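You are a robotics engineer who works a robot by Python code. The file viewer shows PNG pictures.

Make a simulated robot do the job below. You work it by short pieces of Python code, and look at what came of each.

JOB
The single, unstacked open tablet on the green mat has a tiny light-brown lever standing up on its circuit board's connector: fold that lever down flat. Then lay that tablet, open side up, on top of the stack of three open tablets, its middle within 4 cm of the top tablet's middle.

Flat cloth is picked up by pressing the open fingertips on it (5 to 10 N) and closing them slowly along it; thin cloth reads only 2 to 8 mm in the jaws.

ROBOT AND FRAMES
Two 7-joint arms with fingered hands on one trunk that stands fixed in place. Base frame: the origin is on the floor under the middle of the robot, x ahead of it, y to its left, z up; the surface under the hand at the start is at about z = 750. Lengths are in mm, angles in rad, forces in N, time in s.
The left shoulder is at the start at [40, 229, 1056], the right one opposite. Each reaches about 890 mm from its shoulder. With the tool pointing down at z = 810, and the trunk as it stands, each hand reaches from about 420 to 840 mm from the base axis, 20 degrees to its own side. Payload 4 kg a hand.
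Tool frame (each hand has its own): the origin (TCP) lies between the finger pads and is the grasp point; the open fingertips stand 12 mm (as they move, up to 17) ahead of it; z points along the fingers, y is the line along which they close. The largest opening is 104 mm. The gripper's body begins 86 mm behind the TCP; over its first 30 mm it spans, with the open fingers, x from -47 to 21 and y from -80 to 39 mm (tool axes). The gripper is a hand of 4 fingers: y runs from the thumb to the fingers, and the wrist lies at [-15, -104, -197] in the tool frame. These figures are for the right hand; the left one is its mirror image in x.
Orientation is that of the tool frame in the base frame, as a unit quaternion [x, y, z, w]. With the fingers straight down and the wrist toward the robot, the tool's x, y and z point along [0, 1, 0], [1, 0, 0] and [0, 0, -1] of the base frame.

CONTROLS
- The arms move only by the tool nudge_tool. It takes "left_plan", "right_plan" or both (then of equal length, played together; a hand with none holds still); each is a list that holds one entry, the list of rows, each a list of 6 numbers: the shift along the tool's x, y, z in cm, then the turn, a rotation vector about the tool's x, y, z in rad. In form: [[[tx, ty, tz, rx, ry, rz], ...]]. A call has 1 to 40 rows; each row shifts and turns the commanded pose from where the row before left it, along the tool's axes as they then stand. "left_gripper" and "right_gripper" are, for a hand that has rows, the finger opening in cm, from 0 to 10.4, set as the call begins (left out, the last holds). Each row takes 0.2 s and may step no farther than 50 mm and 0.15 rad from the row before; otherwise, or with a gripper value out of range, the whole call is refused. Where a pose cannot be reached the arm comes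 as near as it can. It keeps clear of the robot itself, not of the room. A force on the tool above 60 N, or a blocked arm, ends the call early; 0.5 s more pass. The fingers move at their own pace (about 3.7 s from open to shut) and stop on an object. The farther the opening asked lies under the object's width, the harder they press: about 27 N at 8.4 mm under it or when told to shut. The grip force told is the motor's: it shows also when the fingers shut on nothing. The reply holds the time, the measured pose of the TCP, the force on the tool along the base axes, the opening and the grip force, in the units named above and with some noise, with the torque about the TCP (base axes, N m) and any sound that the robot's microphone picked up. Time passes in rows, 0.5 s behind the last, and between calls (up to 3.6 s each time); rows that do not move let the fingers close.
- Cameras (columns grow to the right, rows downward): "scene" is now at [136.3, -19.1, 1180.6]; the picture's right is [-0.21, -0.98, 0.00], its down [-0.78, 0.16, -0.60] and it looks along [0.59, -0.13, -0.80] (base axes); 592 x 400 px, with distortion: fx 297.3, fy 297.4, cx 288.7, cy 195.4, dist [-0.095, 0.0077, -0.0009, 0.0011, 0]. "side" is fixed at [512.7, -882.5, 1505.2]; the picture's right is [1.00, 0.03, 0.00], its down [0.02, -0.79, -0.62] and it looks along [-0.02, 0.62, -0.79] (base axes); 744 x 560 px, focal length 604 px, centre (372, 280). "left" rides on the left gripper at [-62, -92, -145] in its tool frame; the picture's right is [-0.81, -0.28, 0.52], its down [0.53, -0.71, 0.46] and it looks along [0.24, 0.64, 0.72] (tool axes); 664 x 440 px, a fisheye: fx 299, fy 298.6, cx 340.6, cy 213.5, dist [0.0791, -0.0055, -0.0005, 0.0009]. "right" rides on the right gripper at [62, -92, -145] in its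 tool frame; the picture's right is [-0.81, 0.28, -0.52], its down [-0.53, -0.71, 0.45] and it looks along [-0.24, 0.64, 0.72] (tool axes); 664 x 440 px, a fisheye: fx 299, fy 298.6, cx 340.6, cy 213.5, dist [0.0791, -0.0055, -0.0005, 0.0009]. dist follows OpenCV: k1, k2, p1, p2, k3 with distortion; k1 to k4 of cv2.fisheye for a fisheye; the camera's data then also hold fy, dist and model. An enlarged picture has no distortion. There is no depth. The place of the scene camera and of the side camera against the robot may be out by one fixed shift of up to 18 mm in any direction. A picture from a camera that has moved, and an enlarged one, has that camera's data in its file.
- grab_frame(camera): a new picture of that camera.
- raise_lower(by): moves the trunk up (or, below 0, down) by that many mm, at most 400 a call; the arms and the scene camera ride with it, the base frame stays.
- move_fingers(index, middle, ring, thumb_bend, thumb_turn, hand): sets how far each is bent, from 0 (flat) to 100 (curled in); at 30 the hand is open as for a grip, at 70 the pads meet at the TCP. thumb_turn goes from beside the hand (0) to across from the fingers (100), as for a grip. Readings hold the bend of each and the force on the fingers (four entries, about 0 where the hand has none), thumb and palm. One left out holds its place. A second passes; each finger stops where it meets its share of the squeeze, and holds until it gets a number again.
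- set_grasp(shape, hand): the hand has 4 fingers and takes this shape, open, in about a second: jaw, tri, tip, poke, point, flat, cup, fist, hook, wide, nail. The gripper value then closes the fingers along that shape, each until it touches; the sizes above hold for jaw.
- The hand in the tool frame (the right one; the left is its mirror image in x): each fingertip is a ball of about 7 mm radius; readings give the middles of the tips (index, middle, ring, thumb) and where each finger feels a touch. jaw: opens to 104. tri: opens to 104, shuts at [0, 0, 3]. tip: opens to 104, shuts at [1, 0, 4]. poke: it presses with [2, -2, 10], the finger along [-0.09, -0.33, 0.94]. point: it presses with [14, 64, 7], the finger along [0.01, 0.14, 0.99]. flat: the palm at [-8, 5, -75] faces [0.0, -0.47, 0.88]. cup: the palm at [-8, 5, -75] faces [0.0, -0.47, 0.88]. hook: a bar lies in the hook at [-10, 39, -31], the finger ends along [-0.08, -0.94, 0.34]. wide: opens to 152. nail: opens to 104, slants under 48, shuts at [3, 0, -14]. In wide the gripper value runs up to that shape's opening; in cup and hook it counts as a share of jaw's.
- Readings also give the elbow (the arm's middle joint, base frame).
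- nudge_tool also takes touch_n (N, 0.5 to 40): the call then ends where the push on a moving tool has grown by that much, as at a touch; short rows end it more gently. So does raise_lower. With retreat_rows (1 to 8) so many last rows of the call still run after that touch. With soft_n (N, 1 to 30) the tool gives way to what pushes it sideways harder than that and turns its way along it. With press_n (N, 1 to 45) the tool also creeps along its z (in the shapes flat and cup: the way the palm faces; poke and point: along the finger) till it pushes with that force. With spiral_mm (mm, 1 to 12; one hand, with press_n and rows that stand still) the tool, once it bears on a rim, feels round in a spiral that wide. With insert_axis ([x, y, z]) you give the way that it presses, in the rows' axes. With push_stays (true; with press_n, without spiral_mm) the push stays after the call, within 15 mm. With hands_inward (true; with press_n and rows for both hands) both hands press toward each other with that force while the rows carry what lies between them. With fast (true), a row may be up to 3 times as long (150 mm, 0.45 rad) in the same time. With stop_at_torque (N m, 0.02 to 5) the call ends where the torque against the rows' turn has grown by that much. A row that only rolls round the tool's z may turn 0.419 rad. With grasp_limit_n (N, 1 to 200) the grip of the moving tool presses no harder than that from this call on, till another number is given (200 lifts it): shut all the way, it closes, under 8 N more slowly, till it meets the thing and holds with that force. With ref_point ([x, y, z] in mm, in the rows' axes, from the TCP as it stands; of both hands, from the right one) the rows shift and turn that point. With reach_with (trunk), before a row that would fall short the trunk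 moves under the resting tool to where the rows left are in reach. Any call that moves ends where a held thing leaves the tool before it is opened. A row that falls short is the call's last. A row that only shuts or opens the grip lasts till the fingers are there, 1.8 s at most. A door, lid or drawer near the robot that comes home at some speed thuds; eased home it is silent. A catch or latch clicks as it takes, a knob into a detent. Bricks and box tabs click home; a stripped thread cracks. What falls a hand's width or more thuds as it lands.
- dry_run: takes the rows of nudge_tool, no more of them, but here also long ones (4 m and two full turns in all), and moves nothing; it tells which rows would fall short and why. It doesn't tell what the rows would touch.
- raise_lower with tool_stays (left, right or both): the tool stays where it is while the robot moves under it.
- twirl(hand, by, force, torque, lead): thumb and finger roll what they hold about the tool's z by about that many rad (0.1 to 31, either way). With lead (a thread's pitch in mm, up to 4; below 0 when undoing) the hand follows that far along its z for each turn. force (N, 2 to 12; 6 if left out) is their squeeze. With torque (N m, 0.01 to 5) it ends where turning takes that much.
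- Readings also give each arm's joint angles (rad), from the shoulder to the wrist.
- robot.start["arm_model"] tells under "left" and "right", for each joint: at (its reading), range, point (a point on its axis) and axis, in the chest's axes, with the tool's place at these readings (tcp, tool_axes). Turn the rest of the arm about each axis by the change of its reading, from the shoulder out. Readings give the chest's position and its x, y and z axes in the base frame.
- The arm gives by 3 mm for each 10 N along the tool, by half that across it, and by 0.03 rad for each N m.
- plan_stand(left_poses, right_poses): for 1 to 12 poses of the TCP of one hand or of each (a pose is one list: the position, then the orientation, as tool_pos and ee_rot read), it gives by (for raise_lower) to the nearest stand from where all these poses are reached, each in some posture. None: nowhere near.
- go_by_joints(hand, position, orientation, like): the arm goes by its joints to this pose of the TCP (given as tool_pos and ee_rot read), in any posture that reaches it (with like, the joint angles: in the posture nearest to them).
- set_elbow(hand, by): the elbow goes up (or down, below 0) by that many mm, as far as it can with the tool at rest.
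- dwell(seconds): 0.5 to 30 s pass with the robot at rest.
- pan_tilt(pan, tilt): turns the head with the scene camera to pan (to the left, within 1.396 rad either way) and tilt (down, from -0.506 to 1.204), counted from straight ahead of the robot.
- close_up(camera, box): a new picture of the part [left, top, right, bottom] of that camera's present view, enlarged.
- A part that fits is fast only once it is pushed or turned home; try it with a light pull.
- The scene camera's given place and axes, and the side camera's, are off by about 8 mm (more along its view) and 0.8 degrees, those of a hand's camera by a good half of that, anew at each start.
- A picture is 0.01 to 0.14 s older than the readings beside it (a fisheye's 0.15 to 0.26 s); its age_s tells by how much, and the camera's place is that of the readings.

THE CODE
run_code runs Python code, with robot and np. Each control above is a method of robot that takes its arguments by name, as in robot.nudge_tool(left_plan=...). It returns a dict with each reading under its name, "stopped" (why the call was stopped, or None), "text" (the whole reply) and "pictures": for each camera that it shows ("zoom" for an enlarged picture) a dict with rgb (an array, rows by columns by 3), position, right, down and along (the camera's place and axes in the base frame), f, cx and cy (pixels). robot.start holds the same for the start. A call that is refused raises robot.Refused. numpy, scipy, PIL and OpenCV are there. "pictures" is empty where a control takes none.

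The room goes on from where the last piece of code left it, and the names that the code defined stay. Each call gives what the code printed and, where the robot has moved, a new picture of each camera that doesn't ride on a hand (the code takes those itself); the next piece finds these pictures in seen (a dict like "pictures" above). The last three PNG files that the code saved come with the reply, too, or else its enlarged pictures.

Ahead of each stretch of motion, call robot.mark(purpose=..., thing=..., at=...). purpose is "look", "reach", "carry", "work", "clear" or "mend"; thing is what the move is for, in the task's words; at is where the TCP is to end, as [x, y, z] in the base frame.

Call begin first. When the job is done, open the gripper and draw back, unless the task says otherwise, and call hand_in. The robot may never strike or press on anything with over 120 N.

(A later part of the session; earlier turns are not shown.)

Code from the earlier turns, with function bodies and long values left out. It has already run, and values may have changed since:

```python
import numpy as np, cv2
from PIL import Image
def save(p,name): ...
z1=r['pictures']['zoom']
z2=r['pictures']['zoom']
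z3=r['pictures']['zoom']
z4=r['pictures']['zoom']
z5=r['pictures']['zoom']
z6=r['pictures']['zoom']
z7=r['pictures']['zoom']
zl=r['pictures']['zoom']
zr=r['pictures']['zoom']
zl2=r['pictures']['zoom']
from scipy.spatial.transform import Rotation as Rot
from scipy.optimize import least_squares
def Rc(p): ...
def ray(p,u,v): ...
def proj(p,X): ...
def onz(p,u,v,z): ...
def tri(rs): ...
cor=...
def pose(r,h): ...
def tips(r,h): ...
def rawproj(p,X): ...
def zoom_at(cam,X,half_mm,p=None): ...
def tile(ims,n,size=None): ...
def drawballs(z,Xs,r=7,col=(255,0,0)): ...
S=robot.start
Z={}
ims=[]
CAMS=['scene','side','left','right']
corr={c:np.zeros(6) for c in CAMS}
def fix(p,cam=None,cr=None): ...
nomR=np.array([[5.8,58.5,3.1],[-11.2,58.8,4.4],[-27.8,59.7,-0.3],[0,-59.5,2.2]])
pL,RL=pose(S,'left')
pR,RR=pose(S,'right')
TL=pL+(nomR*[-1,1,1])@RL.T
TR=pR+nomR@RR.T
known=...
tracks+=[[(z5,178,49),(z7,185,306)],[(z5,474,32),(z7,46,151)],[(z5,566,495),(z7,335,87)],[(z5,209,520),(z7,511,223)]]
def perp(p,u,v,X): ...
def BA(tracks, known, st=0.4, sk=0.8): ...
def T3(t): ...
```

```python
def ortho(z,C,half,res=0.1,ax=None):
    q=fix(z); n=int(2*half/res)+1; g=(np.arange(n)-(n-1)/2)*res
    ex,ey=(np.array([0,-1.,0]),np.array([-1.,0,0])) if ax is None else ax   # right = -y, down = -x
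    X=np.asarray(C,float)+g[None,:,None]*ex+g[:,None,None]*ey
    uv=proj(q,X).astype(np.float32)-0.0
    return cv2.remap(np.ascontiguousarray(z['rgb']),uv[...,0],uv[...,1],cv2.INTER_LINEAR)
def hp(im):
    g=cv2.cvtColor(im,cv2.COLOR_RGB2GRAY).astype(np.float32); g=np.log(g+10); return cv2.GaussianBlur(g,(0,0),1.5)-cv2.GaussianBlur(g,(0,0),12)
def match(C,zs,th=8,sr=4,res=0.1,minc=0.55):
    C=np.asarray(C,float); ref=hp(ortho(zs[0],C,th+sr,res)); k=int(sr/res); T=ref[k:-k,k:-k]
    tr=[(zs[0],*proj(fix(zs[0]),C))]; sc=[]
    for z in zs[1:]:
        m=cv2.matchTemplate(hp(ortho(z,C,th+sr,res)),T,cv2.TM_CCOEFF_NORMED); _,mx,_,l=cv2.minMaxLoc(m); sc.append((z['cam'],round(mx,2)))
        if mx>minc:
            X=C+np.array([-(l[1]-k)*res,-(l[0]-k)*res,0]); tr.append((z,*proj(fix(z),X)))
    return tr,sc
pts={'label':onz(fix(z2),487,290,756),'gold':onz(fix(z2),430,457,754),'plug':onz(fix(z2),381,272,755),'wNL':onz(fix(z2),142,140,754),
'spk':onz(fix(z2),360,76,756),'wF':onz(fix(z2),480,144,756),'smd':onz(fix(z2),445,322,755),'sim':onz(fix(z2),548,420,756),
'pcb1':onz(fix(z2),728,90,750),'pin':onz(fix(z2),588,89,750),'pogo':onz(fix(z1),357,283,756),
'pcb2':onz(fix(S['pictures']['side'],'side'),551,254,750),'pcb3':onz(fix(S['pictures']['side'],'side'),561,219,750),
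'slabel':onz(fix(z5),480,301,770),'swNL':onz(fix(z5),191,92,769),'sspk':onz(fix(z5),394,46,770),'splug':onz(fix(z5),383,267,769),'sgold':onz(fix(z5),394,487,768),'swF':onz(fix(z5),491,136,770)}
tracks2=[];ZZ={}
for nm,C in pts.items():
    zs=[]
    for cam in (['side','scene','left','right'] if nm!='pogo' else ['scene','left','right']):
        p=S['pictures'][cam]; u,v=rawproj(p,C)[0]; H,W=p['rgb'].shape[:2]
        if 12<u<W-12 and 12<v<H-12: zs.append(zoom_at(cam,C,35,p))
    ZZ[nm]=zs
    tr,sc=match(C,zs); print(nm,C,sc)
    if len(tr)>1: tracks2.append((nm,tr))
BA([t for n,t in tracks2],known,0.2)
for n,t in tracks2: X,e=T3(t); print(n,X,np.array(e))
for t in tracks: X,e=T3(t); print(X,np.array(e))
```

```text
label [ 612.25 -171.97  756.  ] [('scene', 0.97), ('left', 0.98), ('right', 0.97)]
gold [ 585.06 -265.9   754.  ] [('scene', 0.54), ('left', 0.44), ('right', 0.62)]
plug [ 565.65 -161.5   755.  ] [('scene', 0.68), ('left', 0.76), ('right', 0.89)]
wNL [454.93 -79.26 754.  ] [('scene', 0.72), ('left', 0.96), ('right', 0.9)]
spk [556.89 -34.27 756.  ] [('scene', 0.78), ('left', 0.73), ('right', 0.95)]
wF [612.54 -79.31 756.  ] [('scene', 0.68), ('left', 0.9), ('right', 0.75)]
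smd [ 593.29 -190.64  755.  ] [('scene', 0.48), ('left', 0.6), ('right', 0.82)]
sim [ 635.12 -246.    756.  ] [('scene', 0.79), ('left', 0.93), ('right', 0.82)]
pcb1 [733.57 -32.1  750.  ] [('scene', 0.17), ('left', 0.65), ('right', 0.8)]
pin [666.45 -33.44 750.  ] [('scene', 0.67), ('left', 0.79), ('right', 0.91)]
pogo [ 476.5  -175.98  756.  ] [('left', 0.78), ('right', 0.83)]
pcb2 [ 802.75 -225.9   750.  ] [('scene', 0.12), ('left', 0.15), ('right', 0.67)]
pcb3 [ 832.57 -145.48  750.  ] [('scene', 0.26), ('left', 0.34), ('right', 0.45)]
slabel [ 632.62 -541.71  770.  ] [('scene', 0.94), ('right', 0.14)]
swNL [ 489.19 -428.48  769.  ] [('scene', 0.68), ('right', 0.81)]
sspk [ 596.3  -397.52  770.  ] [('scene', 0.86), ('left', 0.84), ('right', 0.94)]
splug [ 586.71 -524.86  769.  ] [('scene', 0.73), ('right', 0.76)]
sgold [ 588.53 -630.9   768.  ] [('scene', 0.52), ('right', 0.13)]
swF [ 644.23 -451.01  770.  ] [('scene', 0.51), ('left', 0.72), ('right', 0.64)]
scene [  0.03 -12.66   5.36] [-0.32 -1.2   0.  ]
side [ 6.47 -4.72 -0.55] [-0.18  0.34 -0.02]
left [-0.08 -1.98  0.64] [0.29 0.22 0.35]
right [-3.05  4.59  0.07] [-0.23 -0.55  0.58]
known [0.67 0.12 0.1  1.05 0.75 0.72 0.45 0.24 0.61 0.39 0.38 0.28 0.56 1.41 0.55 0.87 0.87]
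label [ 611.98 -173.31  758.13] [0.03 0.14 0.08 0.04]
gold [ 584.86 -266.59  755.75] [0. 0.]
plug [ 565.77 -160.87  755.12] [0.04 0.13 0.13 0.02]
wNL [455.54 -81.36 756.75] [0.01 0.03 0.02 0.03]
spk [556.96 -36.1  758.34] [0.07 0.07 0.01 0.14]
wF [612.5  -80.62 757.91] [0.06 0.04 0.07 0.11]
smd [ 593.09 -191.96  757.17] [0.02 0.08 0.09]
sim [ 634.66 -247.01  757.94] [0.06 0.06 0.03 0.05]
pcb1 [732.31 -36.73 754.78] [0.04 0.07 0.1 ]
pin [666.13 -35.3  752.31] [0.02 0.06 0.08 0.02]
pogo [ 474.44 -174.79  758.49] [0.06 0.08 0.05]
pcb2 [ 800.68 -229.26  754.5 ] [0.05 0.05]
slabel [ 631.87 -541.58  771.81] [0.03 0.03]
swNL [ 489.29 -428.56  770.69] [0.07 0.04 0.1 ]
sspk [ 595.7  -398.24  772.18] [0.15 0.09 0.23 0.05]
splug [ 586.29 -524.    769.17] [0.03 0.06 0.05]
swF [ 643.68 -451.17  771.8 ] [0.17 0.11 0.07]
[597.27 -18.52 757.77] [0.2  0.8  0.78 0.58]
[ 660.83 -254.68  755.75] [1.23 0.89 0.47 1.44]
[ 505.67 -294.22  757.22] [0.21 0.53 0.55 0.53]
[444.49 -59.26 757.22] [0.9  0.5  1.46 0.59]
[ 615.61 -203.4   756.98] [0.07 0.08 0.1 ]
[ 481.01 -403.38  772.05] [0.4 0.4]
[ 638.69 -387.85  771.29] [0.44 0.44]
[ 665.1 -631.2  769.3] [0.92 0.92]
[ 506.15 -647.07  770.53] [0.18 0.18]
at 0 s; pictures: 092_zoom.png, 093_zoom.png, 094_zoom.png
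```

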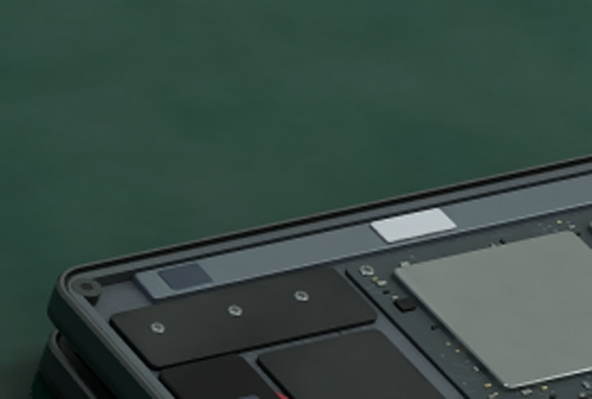

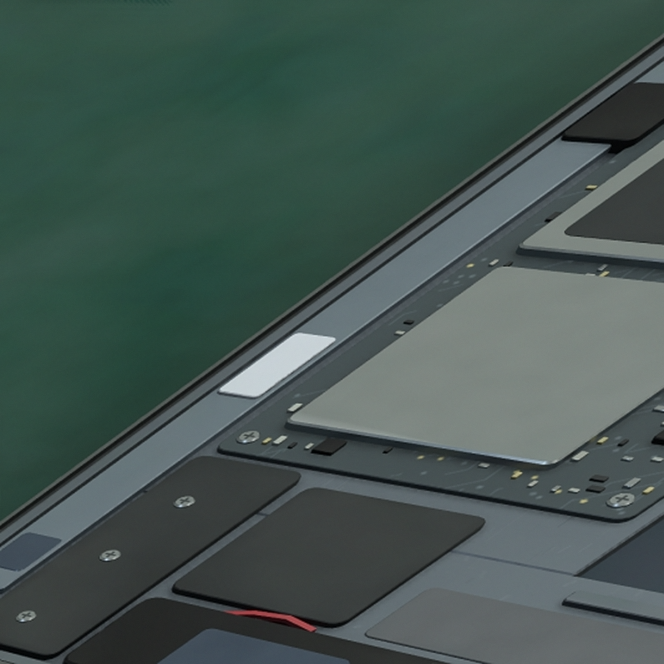

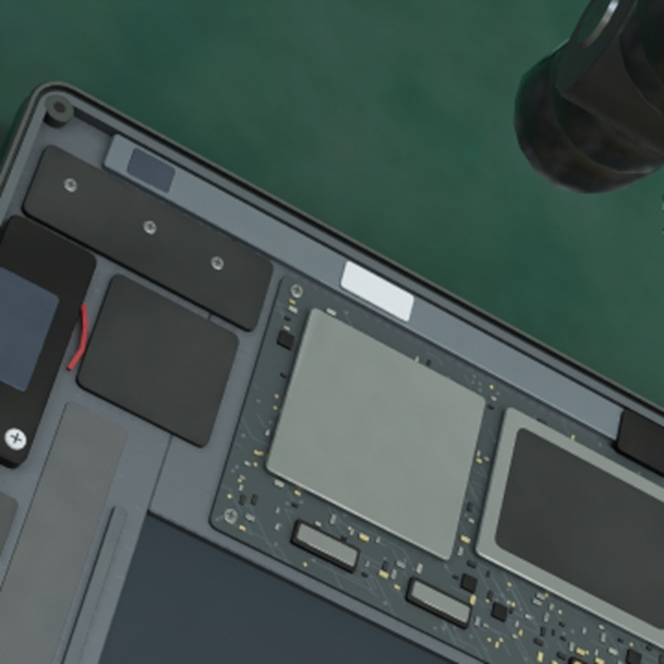

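```python
def grid(im,C,half,res,step):
    im=im.copy(); n=im.shape[0]
    for x in np.arange(np.ceil((C[0]-half)/step)*step,C[0]+half,step):
        r=int(round((C[0]-x)/res+(n-1)/2)); cv2.line(im,(0,r),(n,r),(255,255,0),1); cv2.putText(im,'%d'%x,(2,r-2),0,0.4,(255,255,0))
    for y in np.arange(np.ceil((C[1]-half)/step)*step,C[1]+half,step):
        c=int(round((C[1]-y)/res+(n-1)/2)); cv2.line(im,(c,0),(c,n),(255,255,0),1); cv2.putText(im,'%d'%y,(c+2,12),0,0.4,(255,255,0))
    return im
C=np.array([550,-160,757.]); a=grid(ortho(z1,C,170,0.45),C,170,0.45,50)
C2=np.array([570,-520,771.]); b=grid(ortho(z5,C2,170,0.45),C2,170,0.45,50)
Image.fromarray(tile([a,b],2)).save('a.png')
K=np.array([607,-208,758.]); KZ={c:zoom_at(c,K,11,S['pictures'][c]) for c in CAMS}
ims=[]
for c in CAMS:
    u,v=proj(fix(KZ[c]),K); s=KZ[c]['f']/((K-KZ[c]['position'])@KZ[c]['along']); print(c,u,v,s)
def crop(z,X,half,n=600):
    # virtual camera looking straight at X
    q=fix(z); a=np.asarray(X,float)-q['position']; d=np.linalg.norm(a); a/=d
    r=np.cross(a,[0,0,1.]); r/=np.linalg.norm(r); dn=np.cross(a,r); f=n/2*d/half
    g=(np.arange(n)-n/2)/f; P=q['position']+100*(a+g[None,:,None]*r+g[:,None,None]*dn)
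    uv=proj(q,P).astype(np.float32)
    return dict(rgb=cv2.remap(np.ascontiguousarray(z['rgb']),uv[...,0],uv[...,1],cv2.INTER_CUBIC),position=q['position'],right=r,down=dn,along=a,f=f,cx=n/2,cy=n/2)
KV={c:crop(KZ[c],K,12) for c in CAMS}
Image.fromarray(tile([KV[c]['rgb'] for c in CAMS],2)).save('b.png')
```

```text
scene 377.5944078197372 249.8367939563518 5.9779469041265525
side 245.09485577531598 294.0450559475115 9.637130821217855
left 314.0237439580121 351.5496804855572 7.439922401339029
right 382.03841058325247 310.69999399954827 6.936496667051157
at 0 s; pictures: a.png, b.png
```

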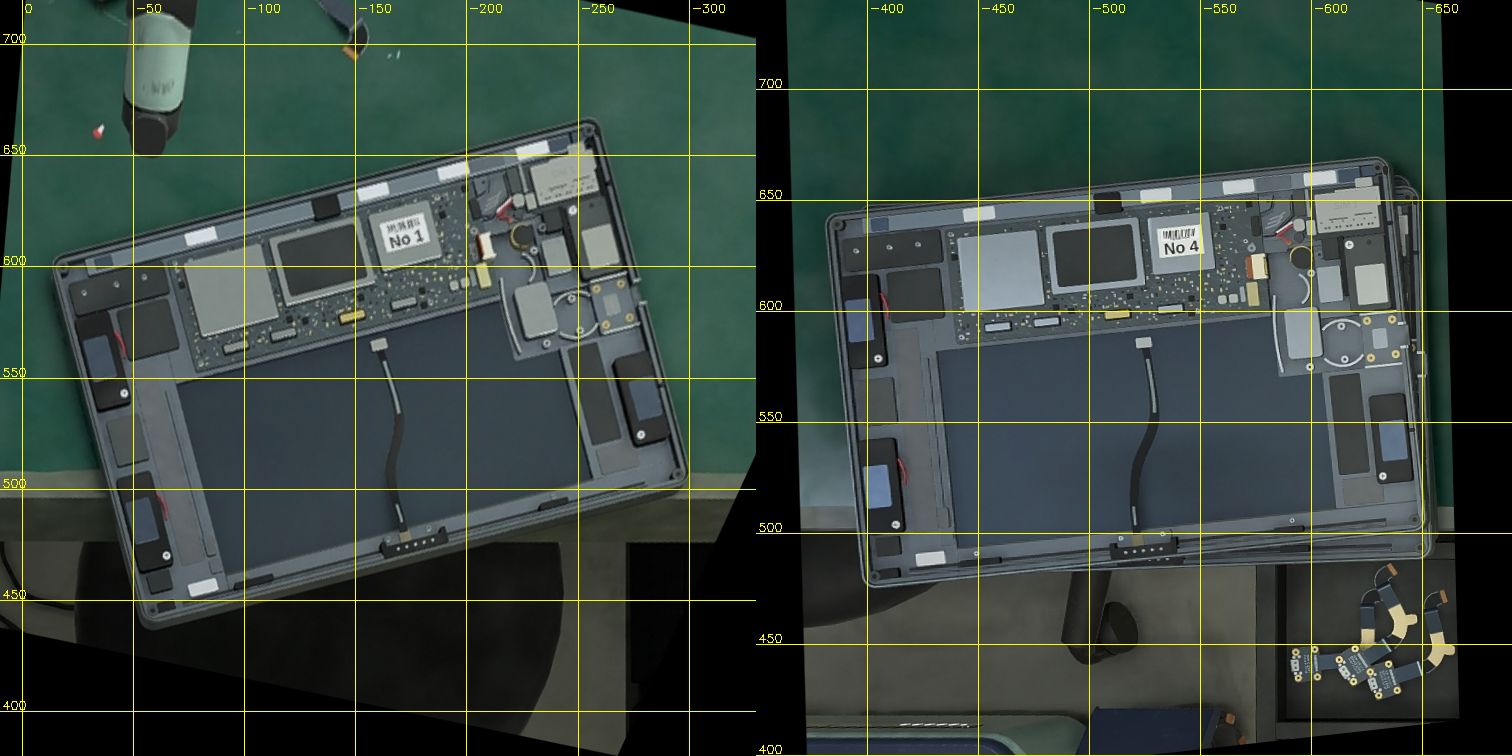

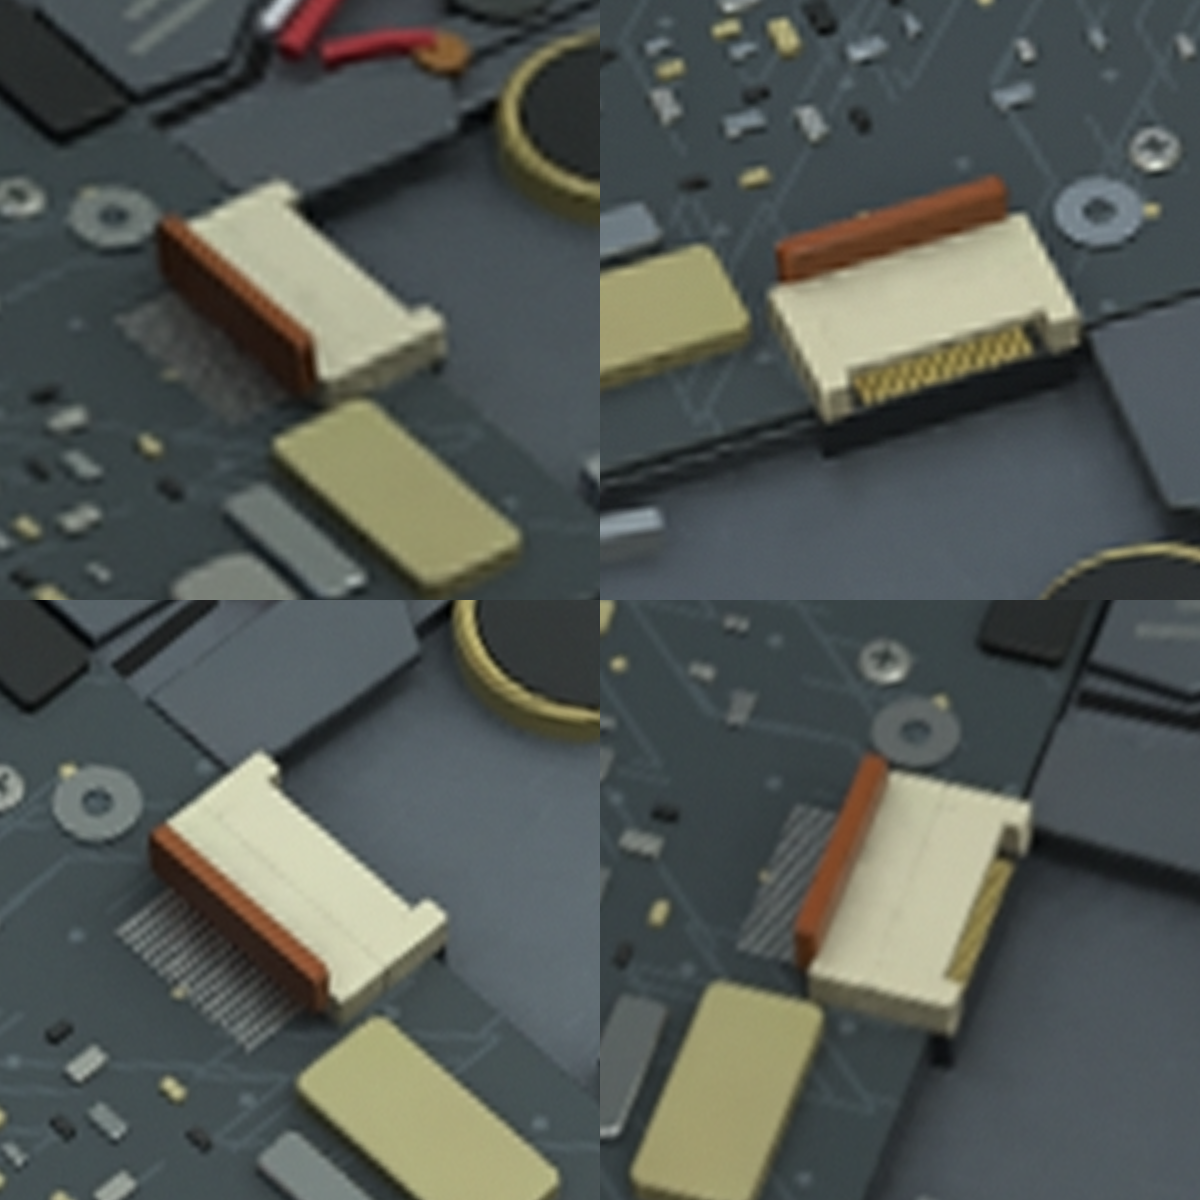

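```python
def t4(uvs,V=None):
    V=V or KV
    return tri([ray(V[c],u%600,v%600) for c,(u,v) in zip(CAMS,uvs) if u is not None])
P={}
for nm,uv in dict(lev_far=[(169,221),(994,183),(160,830),(875,762)],lev_near=[(304,341),(786,246),(320,977),(805,932)],
  con_front_far=[(285,180),(1080,313),(264,750),(1031,801)],con_front_near=[(444,324),(824,394),(447,917),(955,1008)],con_back_near=[(325,382),(768,290),(337,1003),(808,976)],
  washer=[(114,216),(1098,210),(97,803),(915,731)]).items():
    X,e=t4(uv); P[nm]=X; print(nm,X,np.array(e))
cr=[T3(t)[0] for t in tracks]
print('tab centre',np.mean(cr[:4],0),'stack',np.mean(cr[5:],0))
L=(cr[0]-cr[1]+cr[3]-cr[2]); print(np.degrees(np.arctan2(-L[0],L[1])),np.linalg.norm(L)/2)
W=(cr[0]-cr[3]+cr[1]-cr[2]); print(np.degrees(np.arctan2(W[1],W[0])),np.linalg.norm(W)/2)
L=(cr[5]-cr[8]+cr[6]-cr[7]); print(np.degrees(np.arctan2(-L[0],L[1])),np.linalg.norm(L)/2)
r=robot.close_up(camera='scene',box=[250,130,592,340]); z8=r['pictures']['zoom']; z8['cam']='scene'; save(z8,'a.png')
r=robot.close_up(camera='side',box=[180,240,420,560]); z9=r['pictures']['zoom']; z9['cam']='side'; save(z9,'b.png')
r=robot.close_up(camera='right',box=[170,180,440,440]); z10=r['pictures']['zoom']; z10['cam']='right'; save(z10,'c.png')
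```

```text
lev_far [ 611.34 -204.09  759.99] [0.01 0.07 0.12 0.14]
lev_near [ 602.48 -206.36  759.86] [0.1  0.2  0.11 0.18]
con_front_far [ 613.86 -210.03  758.39] [0.15 0.13 0.07 0.11]
con_front_near [ 603.37 -212.75  758.1 ] [0.02 0.06 0.05 0.08]
con_back_near [ 601.82 -206.94  758.12] [0.05 0.04 0.11 0.15]
washer [ 615.61 -203.38  757.07] [0.03 0.02 0.03 0.01]
tab centre [ 552.06 -156.67  756.99] stack [ 572.74 -517.37  770.79]
14.82951188687567 243.67740297565626
14.611261218040204 159.11444626885407
6.042721131618598 244.87943111008255
at 0 s; pictures: a.png, b.png, c.png
```

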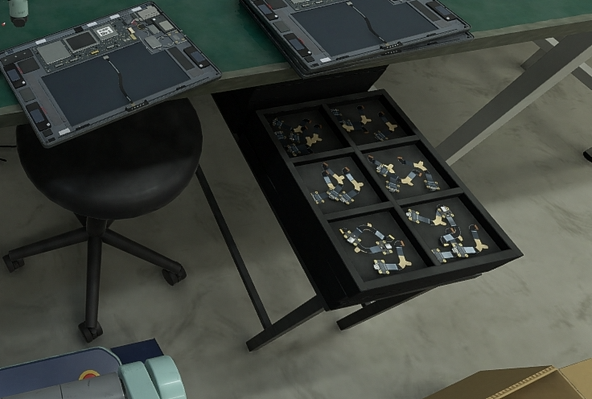

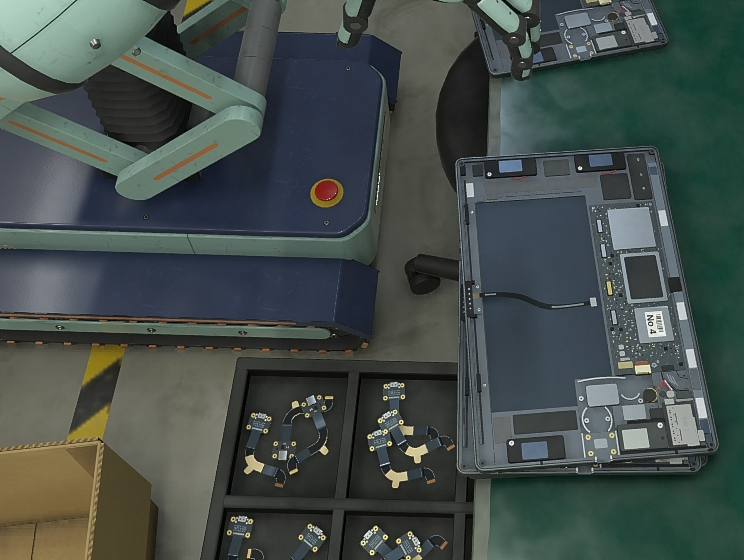

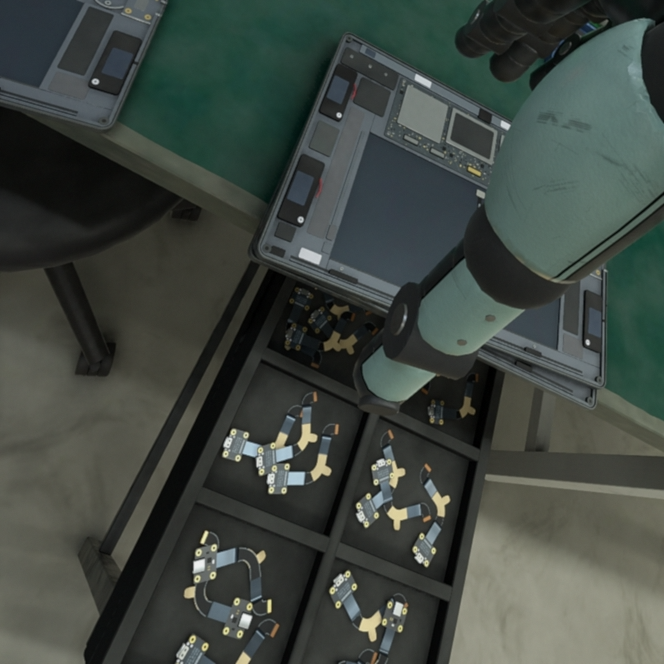

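```python
sc0=dict(S['pictures']['scene'],cam='scene'); sd0=dict(S['pictures']['side'],cam='side')
print('tray corner',T3([(z8,360,290),(z9,238,358)]))
print('tray cross',T3([(z8,393,204),(z9,342,505),(z10,333,548)]))
print('box corner',T3([(z8,551,368),(z9,101,440)]))
print('knee',T3([(z8,165,372),(z9,250,115)]))
print('edge side',onz(fix(z9),488,100,751),onz(fix(z9),475,520,751),onz(fix(z2),246,30,751),onz(fix(z2),226,540,751))
print('edge scene',onz(fix(z1),5,310,751),onz(fix(z1),585,218,751))
for uv in((5,340),(585,245)):
    o,d=ray(fix(z1),*uv); print(o+d*(501-o[0])/d[0])
AM=S['arm_model']['right']
def fk(q,r=S):
    Rw=np.eye(3); t=np.zeros(3); pts=[]
    for i in range(7):
        a=np.array(AM['axis'][i]);p=np.array(AM['point'][i]); pts.append(Rw@p+t)
        Ri=Rot.from_rotvec(a/np.linalg.norm(a)*(q[i]-AM['at'][i])).as_matrix()
        t=t+Rw@(p-Ri@p); Rw=Rw@Ri
    Cx=np.array(r['chest axes']).T; cp=np.array(r['chest position'])
    return cp+Cx@(Rw@np.array(AM['tcp'])+t), Cx@Rw@np.array(AM['tool_axes']).T, cp+np.array(pts)@Cx.T
print(fk(S['right_joint angles']))
R0=np.array([[0,1,0],[1,0,0],[0,0,-1.]]).T
def Rg(yaw,pitch): # pitch 0: fingers down, 90: forward
    return Rot.from_euler('z',yaw,degrees=True).as_matrix()@Rot.from_euler('y',-pitch,degrees=True).as_matrix()@R0
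def rows_from(p,R,poses):
    out=[]
    for p2,R2 in poses:
        out.append([float(a) for a in np.r_[R.T@(np.asarray(p2)-p)/10,Rot.from_matrix(R.T@R2).as_rotvec()]]); p,R=np.asarray(p2,float),R2
    return out
Rl=Rg(14.7,0); pl=np.array([608,-212,775])-Rl@[14,64,7]
seq=[(pl,Rl),(np.array([430,-190,790.]),Rg(14.7,70)),(np.array([440,-186,755.]),Rg(14.7,95)),(np.array([487,-174,755.]),Rg(14.7,95)),(np.array([487,-174,810.]),Rg(14.7,95)),(np.array([475,-528,810.]),Rg(6,95)),(np.array([475,-528,777.]),Rg(6,95)),(np.array([410,-535,777.]),Rg(6,95))]
print(robot.dry_run(right_plan=[rows_from(pR,RR,seq)])['text'])
F=Rot.from_euler('z',180,degrees=True).as_matrix()
for sg in (1,-1):
    Rm=Rl@Rot.from_rotvec(sg*np.array([0,.707,.707])*np.pi/2).as_matrix()
    seq2=[seq[0],(np.array([470,-220,850.]),Rm)]+[(p,R@F) for p,R in seq[2:]]
    print(robot.dry_run(right_plan=[rows_from(pR,RR,seq2)])['text'])
```

```text
tray corner (array([ 261.12, -473.26,  522.16]), [0.7567201133618412, 0.7567201133618797])
tray cross (array([ 375.8 , -607.86,  518.67]), [0.8842072440263521, 1.4207769161991923, 1.7193754324910437])
box corner (array([ 148.03, -581.13,  587.55]), [23.25828712022267, 23.258287120222768])
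knee (array([ 218.22, -169.79,  502.85]), [0.9607391557325649, 0.9607391557326663])
edge side [ 500.27 -322.88  751.  ] [ 502.14 -678.39  751.  ] [501.87   3.72 751.  ] [ 501.24 -308.57  751.  ]
edge scene [501.22  15.26 751.  ] [ 499.78 -320.69  751.  ]
[501.    19.43 724.75]
[ 501.   -329.94  724.  ]
(array([ 453.06, -416.47,  955.37]), array([[-0.01,  1.  ,  0.01],
       [ 1.  ,  0.01, -0.  ],
       [-0.  ,  0.01, -1.  ]]), array([[  39.78, -157.61, 1057.05],
       [  39.76, -228.61, 1057.05],
       [  48.  , -330.31, 1040.96],
       [  95.06, -567.44, 1015.66],
       [ 186.73, -541.21, 1060.66],
       [ 346.83, -431.24, 1151.69],
       [ 380.35, -431.18, 1108.15]]))
every row is in reach
right fingertips at the last pose, as now bent (base frame): [[406.0, -530.0, 835.0], [409.0, -547.0, 836.0], [407.0, -564.0, 836.0], [416.0, -535.0, 719.0]]
every row is in reach
right fingertips at the last pose, as now bent (base frame): [[418.0, -540.0, 720.0], [417.0, -523.0, 719.0], [411.0, -507.0, 718.0], [406.0, -536.0, 836.0]]
every row is in reach
right fingertips at the last pose, as now bent (base frame): [[418.0, -541.0, 720.0], [417.0, -523.0, 719.0], [411.0, -507.0, 719.0], [406.0, -536.0, 836.0]]
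at 0 s; pictures: scene, side
```

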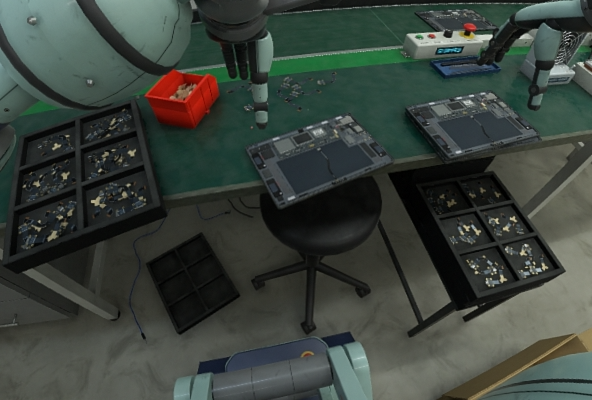

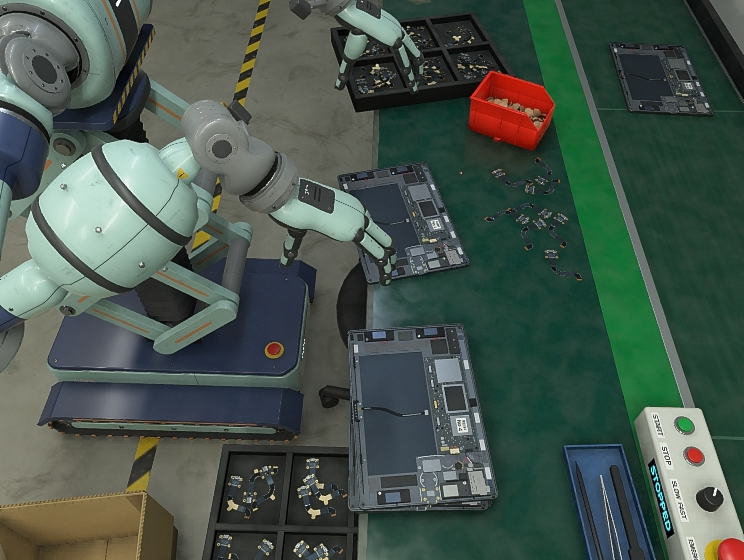

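```python
YAW=14.7; U=np.array([-np.sin(np.radians(YAW)),np.cos(np.radians(YAW)),0]); V=np.array([U[1],-U[0],0]); UP=np.array([0,0,1.])
LEV=(P['lev_far']+P['lev_near'])/2
def ease(n): s=np.arange(1,n+1)/n; return s*s*(3-2*s)
def line(p,R,p2,R2,n):
    rv=Rot.from_matrix(R.T@R2).as_rotvec(); return [(p+(np.asarray(p2)-p)*s,R@Rot.from_rotvec(rv*s).as_matrix()) for s in ease(n)]
def show(r):
    print('stopped',r['stopped'])
    for l in r['text'].split('\n'):
        if not l.startswith(('left_','chest axes','head','trunk')): print(l)
tip_h=LEV-6.5*U; tip_h[2]=768.
goal=tip_h-Rl@[14,64,7]
robot.mark(purpose='reach',thing='light-brown lever on the single tablet',at=[float(a) for a in goal])
r=robot.set_grasp(shape='point',hand='right'); show(r)
p,R=pose(r,'right'); p=(p+pR)/2
r=robot.nudge_tool(right_plan=[rows_from(p,R,line(p,R,goal,Rl,12))]); show(r)
cmd=[goal.copy(),Rl.copy()]
print(goal,tips(r,'right'), r['pictures'].keys())
def look(X,half,cams=CAMS,name='b.png',balls=None):
    Vv={}; ims=[]
    for c in cams:
        p=robot.grab_frame(camera=c)['pictures'][c]
        z=zoom_at(c,X,half*1.5,fix(p,c)); Vv[c]=crop(z,X,half); Vv[c]['z']=z
        ims.append(drawballs(Vv[c],balls) if balls is not None else Vv[c]['rgb'])
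    Image.fromarray(tile(ims,2)).save(name); return Vv
V1=look(LEV+[0,-3,7],20,balls=tips(r,'right')[:1])
```

```text
stopped None
t: 1.6
right_tool_pos: [466.9, -416.1, 948.4]
right_ee_rot: [0.704, 0.71, -0.004, 0.0]
right_force: [-0.3, 0.9, -0.6]
right_ft_torque: [-0.05, -0.03, -0.05]
right_finger_gap: 0.0
right_grip_force: 0.1
right_shape: point
right_bend: [29.0, 97.0, 98.0, 100.0, 59.0]
right_finger forces: [0.0, 0.1, 0.0, 0.0, 0.1, 0.0]
right_fingertips: [[14.0, 60.4, 1.5], [-9.4, -7.5, -52.1], [-25.4, -10.4, -60.2], [17.5, 34.2, -27.8]]
right_joint angles: [0.487, 1.381, -0.065, 2.107, 1.29, -1.47, 0.529]
right_elbow: [99.0, -566.9, 1011.5]
chest position: [14.0, 0.4, 1056.2]
stopped None
t: 5.1
right_tool_pos: [547.9, -240.3, 775.8]
right_ee_rot: [0.612, 0.791, 0.003, 0.001]
right_force: [-0.5, 1.0, -0.1]
right_ft_torque: [-0.02, -0.02, -0.03]
right_finger_gap: 96.0
right_grip_force: 0.2
right_shape: point
right_bend: [29.0, 100.0, 100.0, 99.0, 87.0]
right_finger forces: [0.0, 0.1, 0.0, 0.0, 0.0, 0.0]
right_fingertips: [[13.8, 61.9, -0.1], [-8.9, -6.9, -57.0], [-25.2, -9.8, -62.1], [18.0, 31.4, -26.6]]
right_joint angles: [0.625, 0.82, -0.572, 2.002, 0.768, -1.377, 0.483]
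right_elbow: [204.4, -469.2, 870.5]
right joints allow a turn about the tool's z of: [1.047, -3.316]
chest position: [14.1, 0.3, 1056.2]
[ 550.21 -241.3   775.  ] [[ 604.35 -211.4   776.3 ]
 [ 543.16 -250.85  832.74]
 [ 544.42 -267.37  837.79]
 [ 573.63 -215.09  802.62]] dict_keys([])
at 5 s; pictures: scene, side, b.png
```

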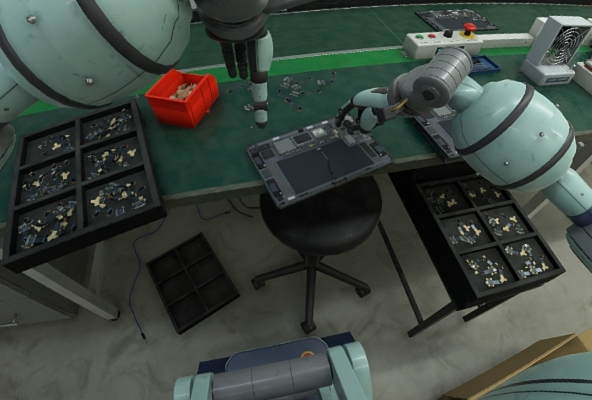

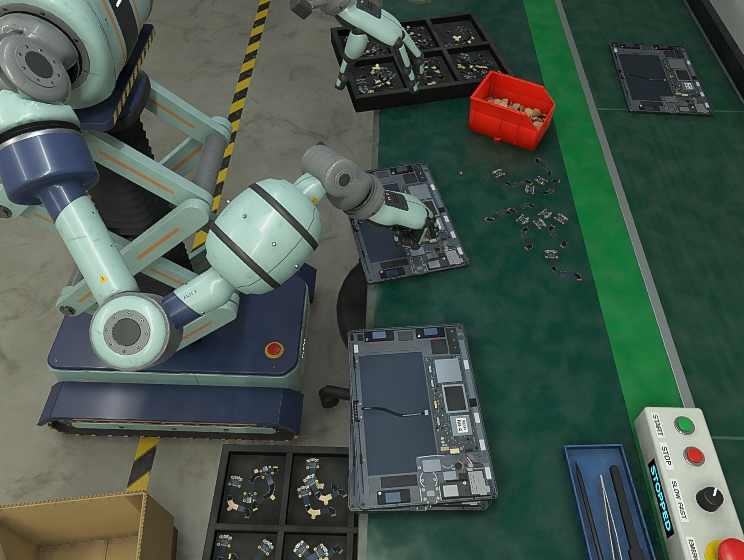

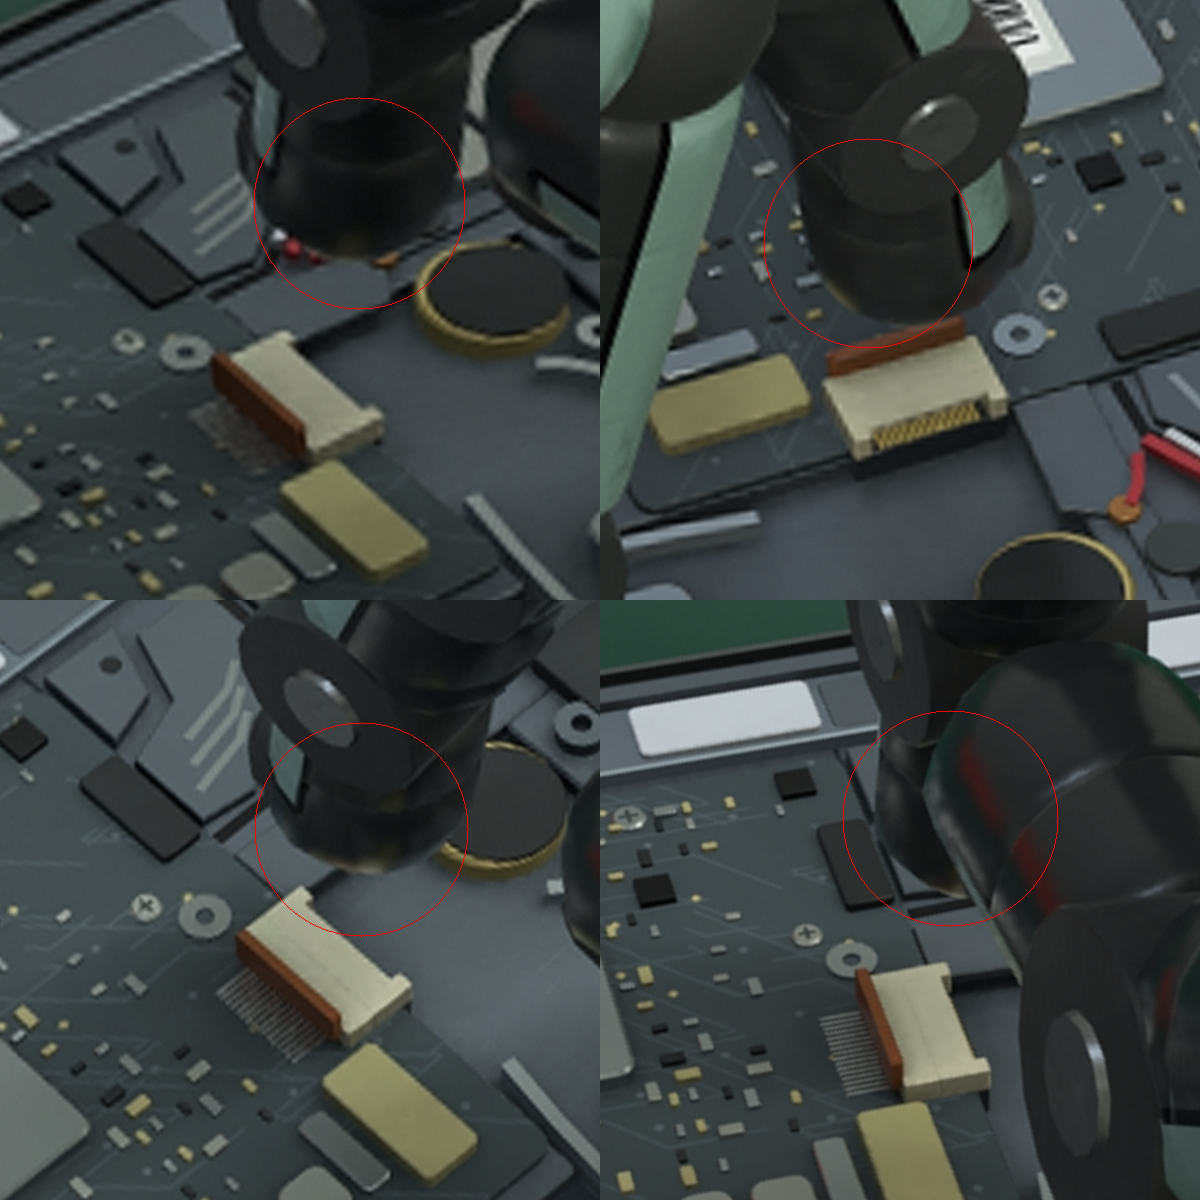

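```python
print(t4([(357,157),(905,220),(368,768),(982,790)],V1))
print('washer',t4([(186,352),(1018,333),(205,915),(852,959)],V1))
r=robot.grab_frame(camera='right'); print(r.keys(), r['text'], r['pictures']['right']['position'])
def fitball(Vv,pts,r0=None):
    def f(x):
        return [np.linalg.norm(np.cross(x[:3]-o,d))-(r0 or x[3]) for c in pts for o,d in [ray(Vv[c],u%600,v%600) for u,v in pts[c]]]+[0.01*(x[3]-7)]
    s=least_squares(f,np.r_[LEV+[0,-5,12],7]); return s.x,s.fun
x,e=fitball(V1,dict(scene=[(466,120),(455,195),(420,240),(360,260),(310,248),(270,215)],side=[(793,160),(805,255),(840,303),(900,324),(960,310),(995,275)],left=[(270,810),(300,850),(360,874),(420,858),(460,815)],right=[(876,790),(885,840),(915,877),(955,895)]))
print(x,e); B1=x[:3]; print('rel',(B1-LEV)@U,(B1-LEV)@V,B1[2]-7-758.25)
Image.fromarray(tile([drawballs(V1[c],[B1],x[3]) for c in CAMS],2)).save('b.png')
```

```text
(array([ 606.47, -212.76,  778.39]), [0.6191534232362488, 0.9244459434877941, 0.7727021127527087, 1.4131219176975147])
washer (array([ 614.94, -204.27,  756.62]), [1.159124269426995, 1.1625885036872838, 0.9050641014934026, 1.9416816514732753])
dict_keys(['stopped', 'text', 'taken', 'pictures']) taken [ 444.3 -205.1  920.1]
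[ 606.15 -212.44  778.95    6.88] [ 0.2  -0.21  0.02  0.25  0.37  0.56  1.19 -0.51 -0.52 -0.35  0.1   0.38 -0.55 -0.77 -0.75 -0.56 -0.13 -0.95  0.07  0.84  1.31 -0.  ]
rel -6.779953292722701 -2.568541905880395 13.701395535617507
at 5 s; pictures: b.png
```

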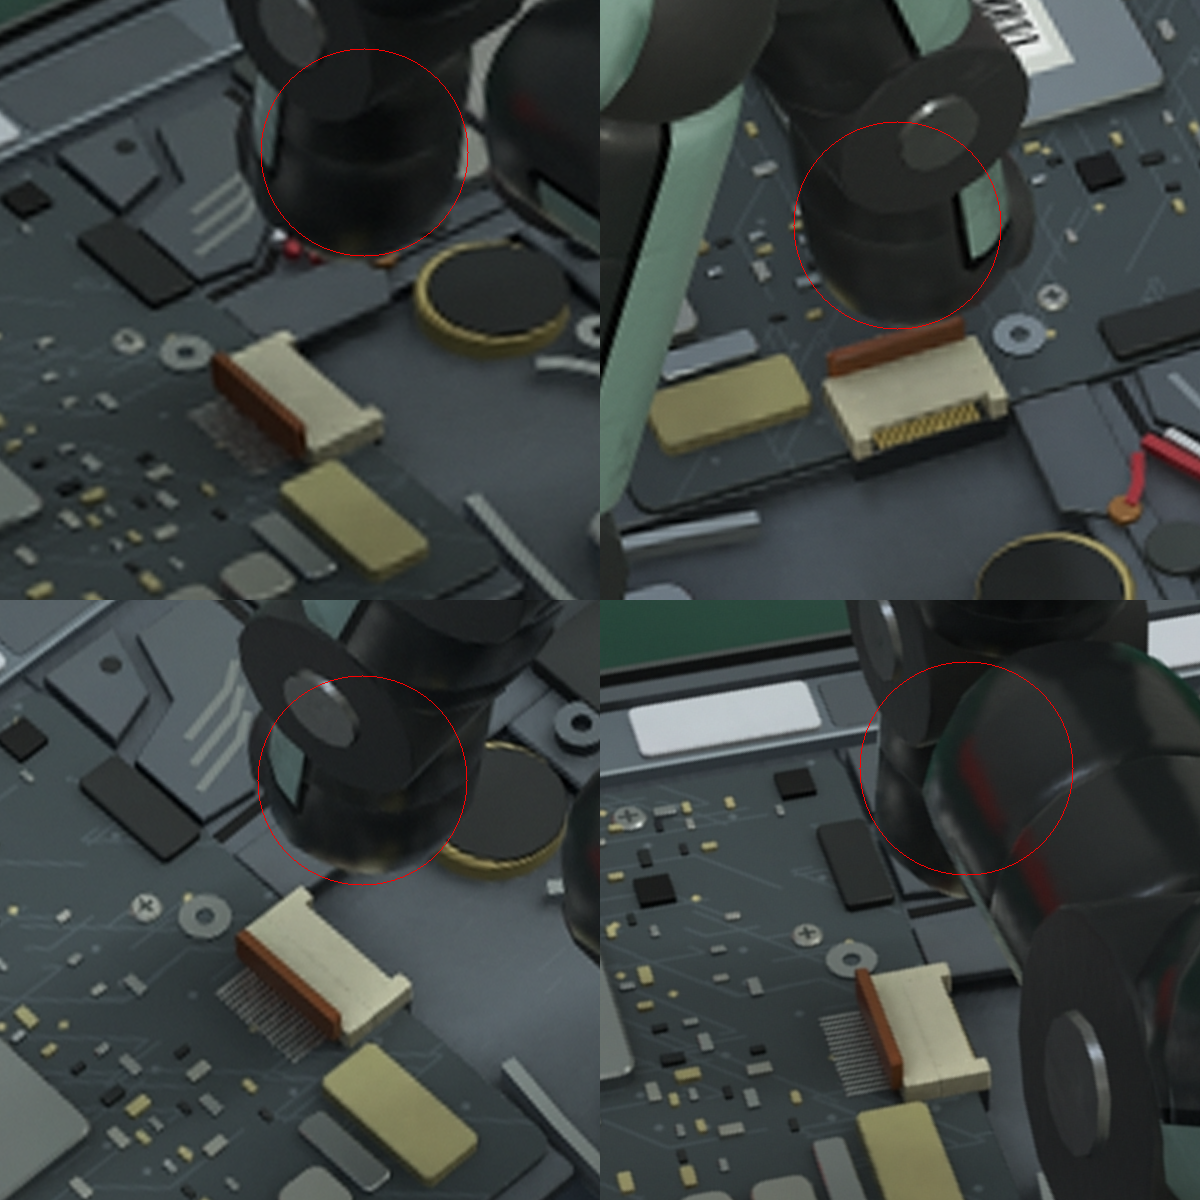

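```python
def align(Vv,uvs,X):
    for c,(u,v) in uvs.items():
        a,b=proj(Vv[c],X); print(c,'shift px',round(u%600-a,1),round(v%600-b,1)); Vv[c]['cx']+=u%600-a; Vv[c]['cy']+=v%600-b
align(V1,dict(zip(CAMS,[(186,352),(1018,333),(205,915),(852,959)])),P['washer'])
x,e=fitball(V1,dict(scene=[(466,120),(455,195),(420,240),(360,260),(310,248),(270,215)],side=[(793,160),(805,255),(840,303),(900,324),(960,310),(995,275)],left=[(270,810),(300,850),(360,874),(420,858),(460,815)],right=[(876,790),(885,840),(915,877),(955,895)]))
print(x,e); B1=x[:3]; print('rel',(B1-LEV)@U,(B1-LEV)@V,B1[2]-x[3]-758.25)
Image.fromarray(tile([drawballs(V1[c],[B1],x[3]) for c in CAMS],2)).save('b.png')
```

```text
scene shift px 0.5 0.1
side shift px -0.6 -0.5
left shift px 27.6 -0.7
right shift px 22.3 36.8
[ 606.91 -212.01  779.67    7.34] [ 0.16  0.31  0.66  0.69  0.44  0.15  0.88 -0.04  0.14  0.1   0.05 -0.17  0.27  0.11 -0.27 -0.84 -1.2  -0.59 -0.33 -0.24 -0.3   0.  ]
rel -6.563440177071086 -1.724308562548146 14.079637772044634
at 5 s; pictures: b.png
```

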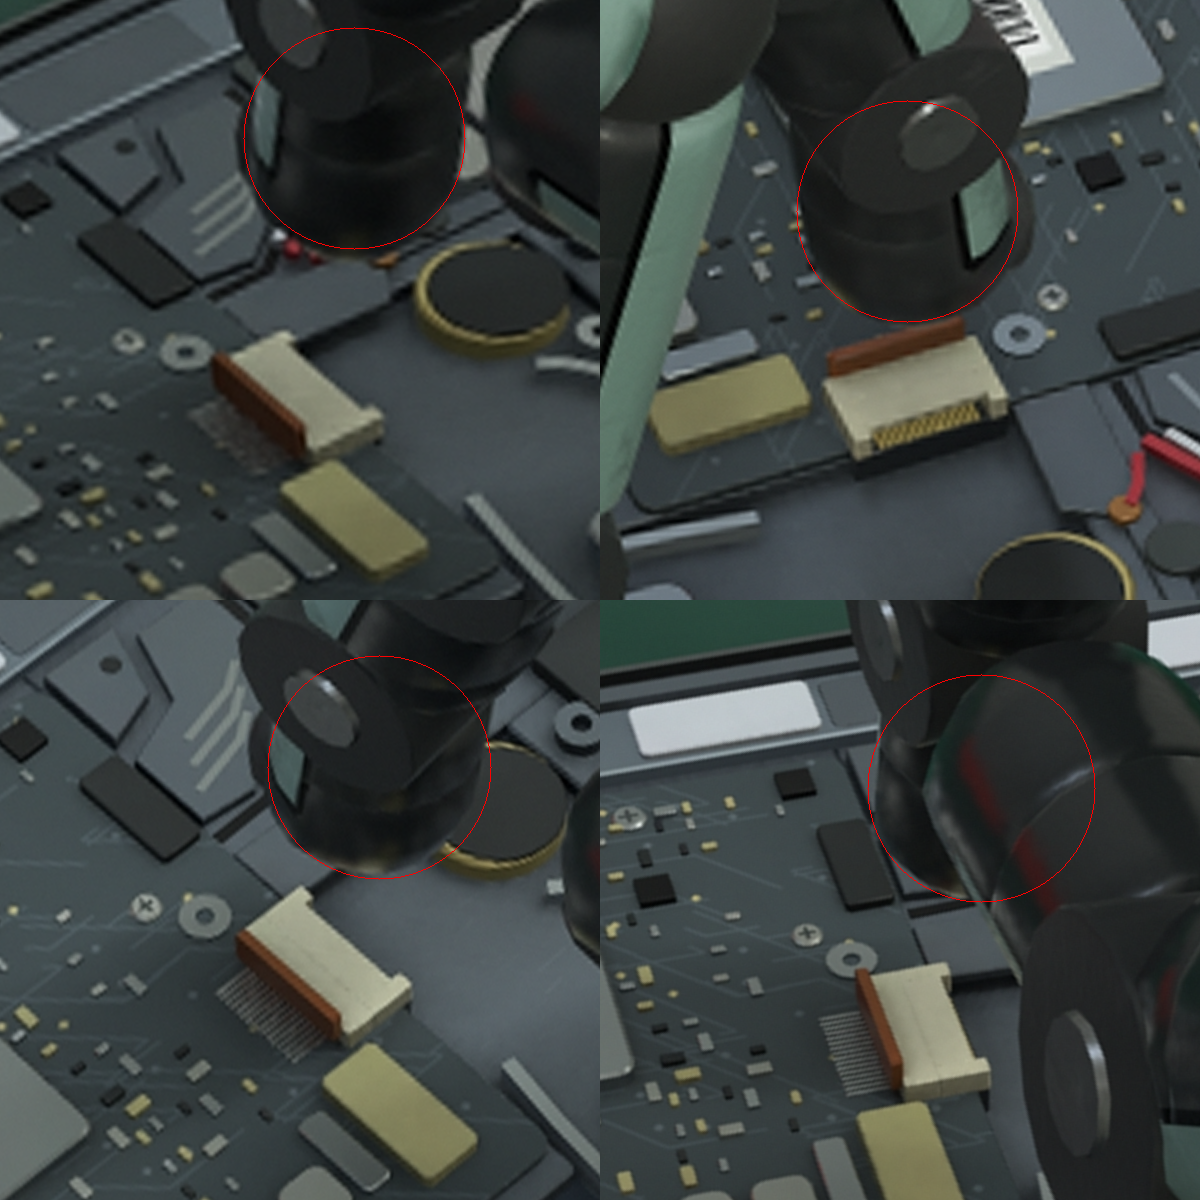

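```python
def go(poses,**kw):
    r=robot.nudge_tool(right_plan=[rows_from(cmd[0],cmd[1],poses)],**kw)
    if r['stopped'] is None: cmd[0],cmd[1]=np.array(poses[-1][0],float),poses[-1][1]
    else: cmd[0]=pose(r,'right')[0]
    show(r); return r
p1=cmd[0]+1.7*V+0.8*U-10.5*UP
ps=line(cmd[0],Rl,p1,Rl,6)+[(p1-UP*0.25*k,Rl) for k in range(1,17)]
robot.mark(purpose='reach',thing='light-brown lever on the single tablet',at=[float(a) for a in ps[-1][0]])
r=go(ps,touch_n=1.0); print(tips(r,'right')[0])
V2=look(LEV+[0,-2,3],14)
```

```text
stopped None
t: 9.7
right_tool_pos: [550.6, -239.2, 763.5]
right_ee_rot: [0.612, 0.791, 0.003, 0.001]
right_force: [0.7, 0.6, -0.8]
right_ft_torque: [0.0, -0.01, 0.0]
right_finger_gap: 96.0
right_grip_force: 0.0
right_shape: point
right_bend: [29.0, 100.0, 100.0, 99.0, 87.0]
right_finger forces: [0.0, 0.1, 0.1, 0.0, 0.1, 0.0]
right_fingertips: [[13.8, 61.9, -0.1], [-8.9, -6.9, -57.0], [-25.2, -9.8, -62.1], [18.0, 31.4, -26.6]]
right_joint angles: [0.607, 0.812, -0.583, 1.984, 0.747, -1.351, 0.48]
right_elbow: [203.5, -464.8, 867.1]
right joints allow a turn about the tool's z of: [1.047, -3.316]
chest position: [14.2, 0.4, 1056.2]
[ 607.05 -210.3   764.  ]
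at 10 s; pictures: scene, side, b.png
```

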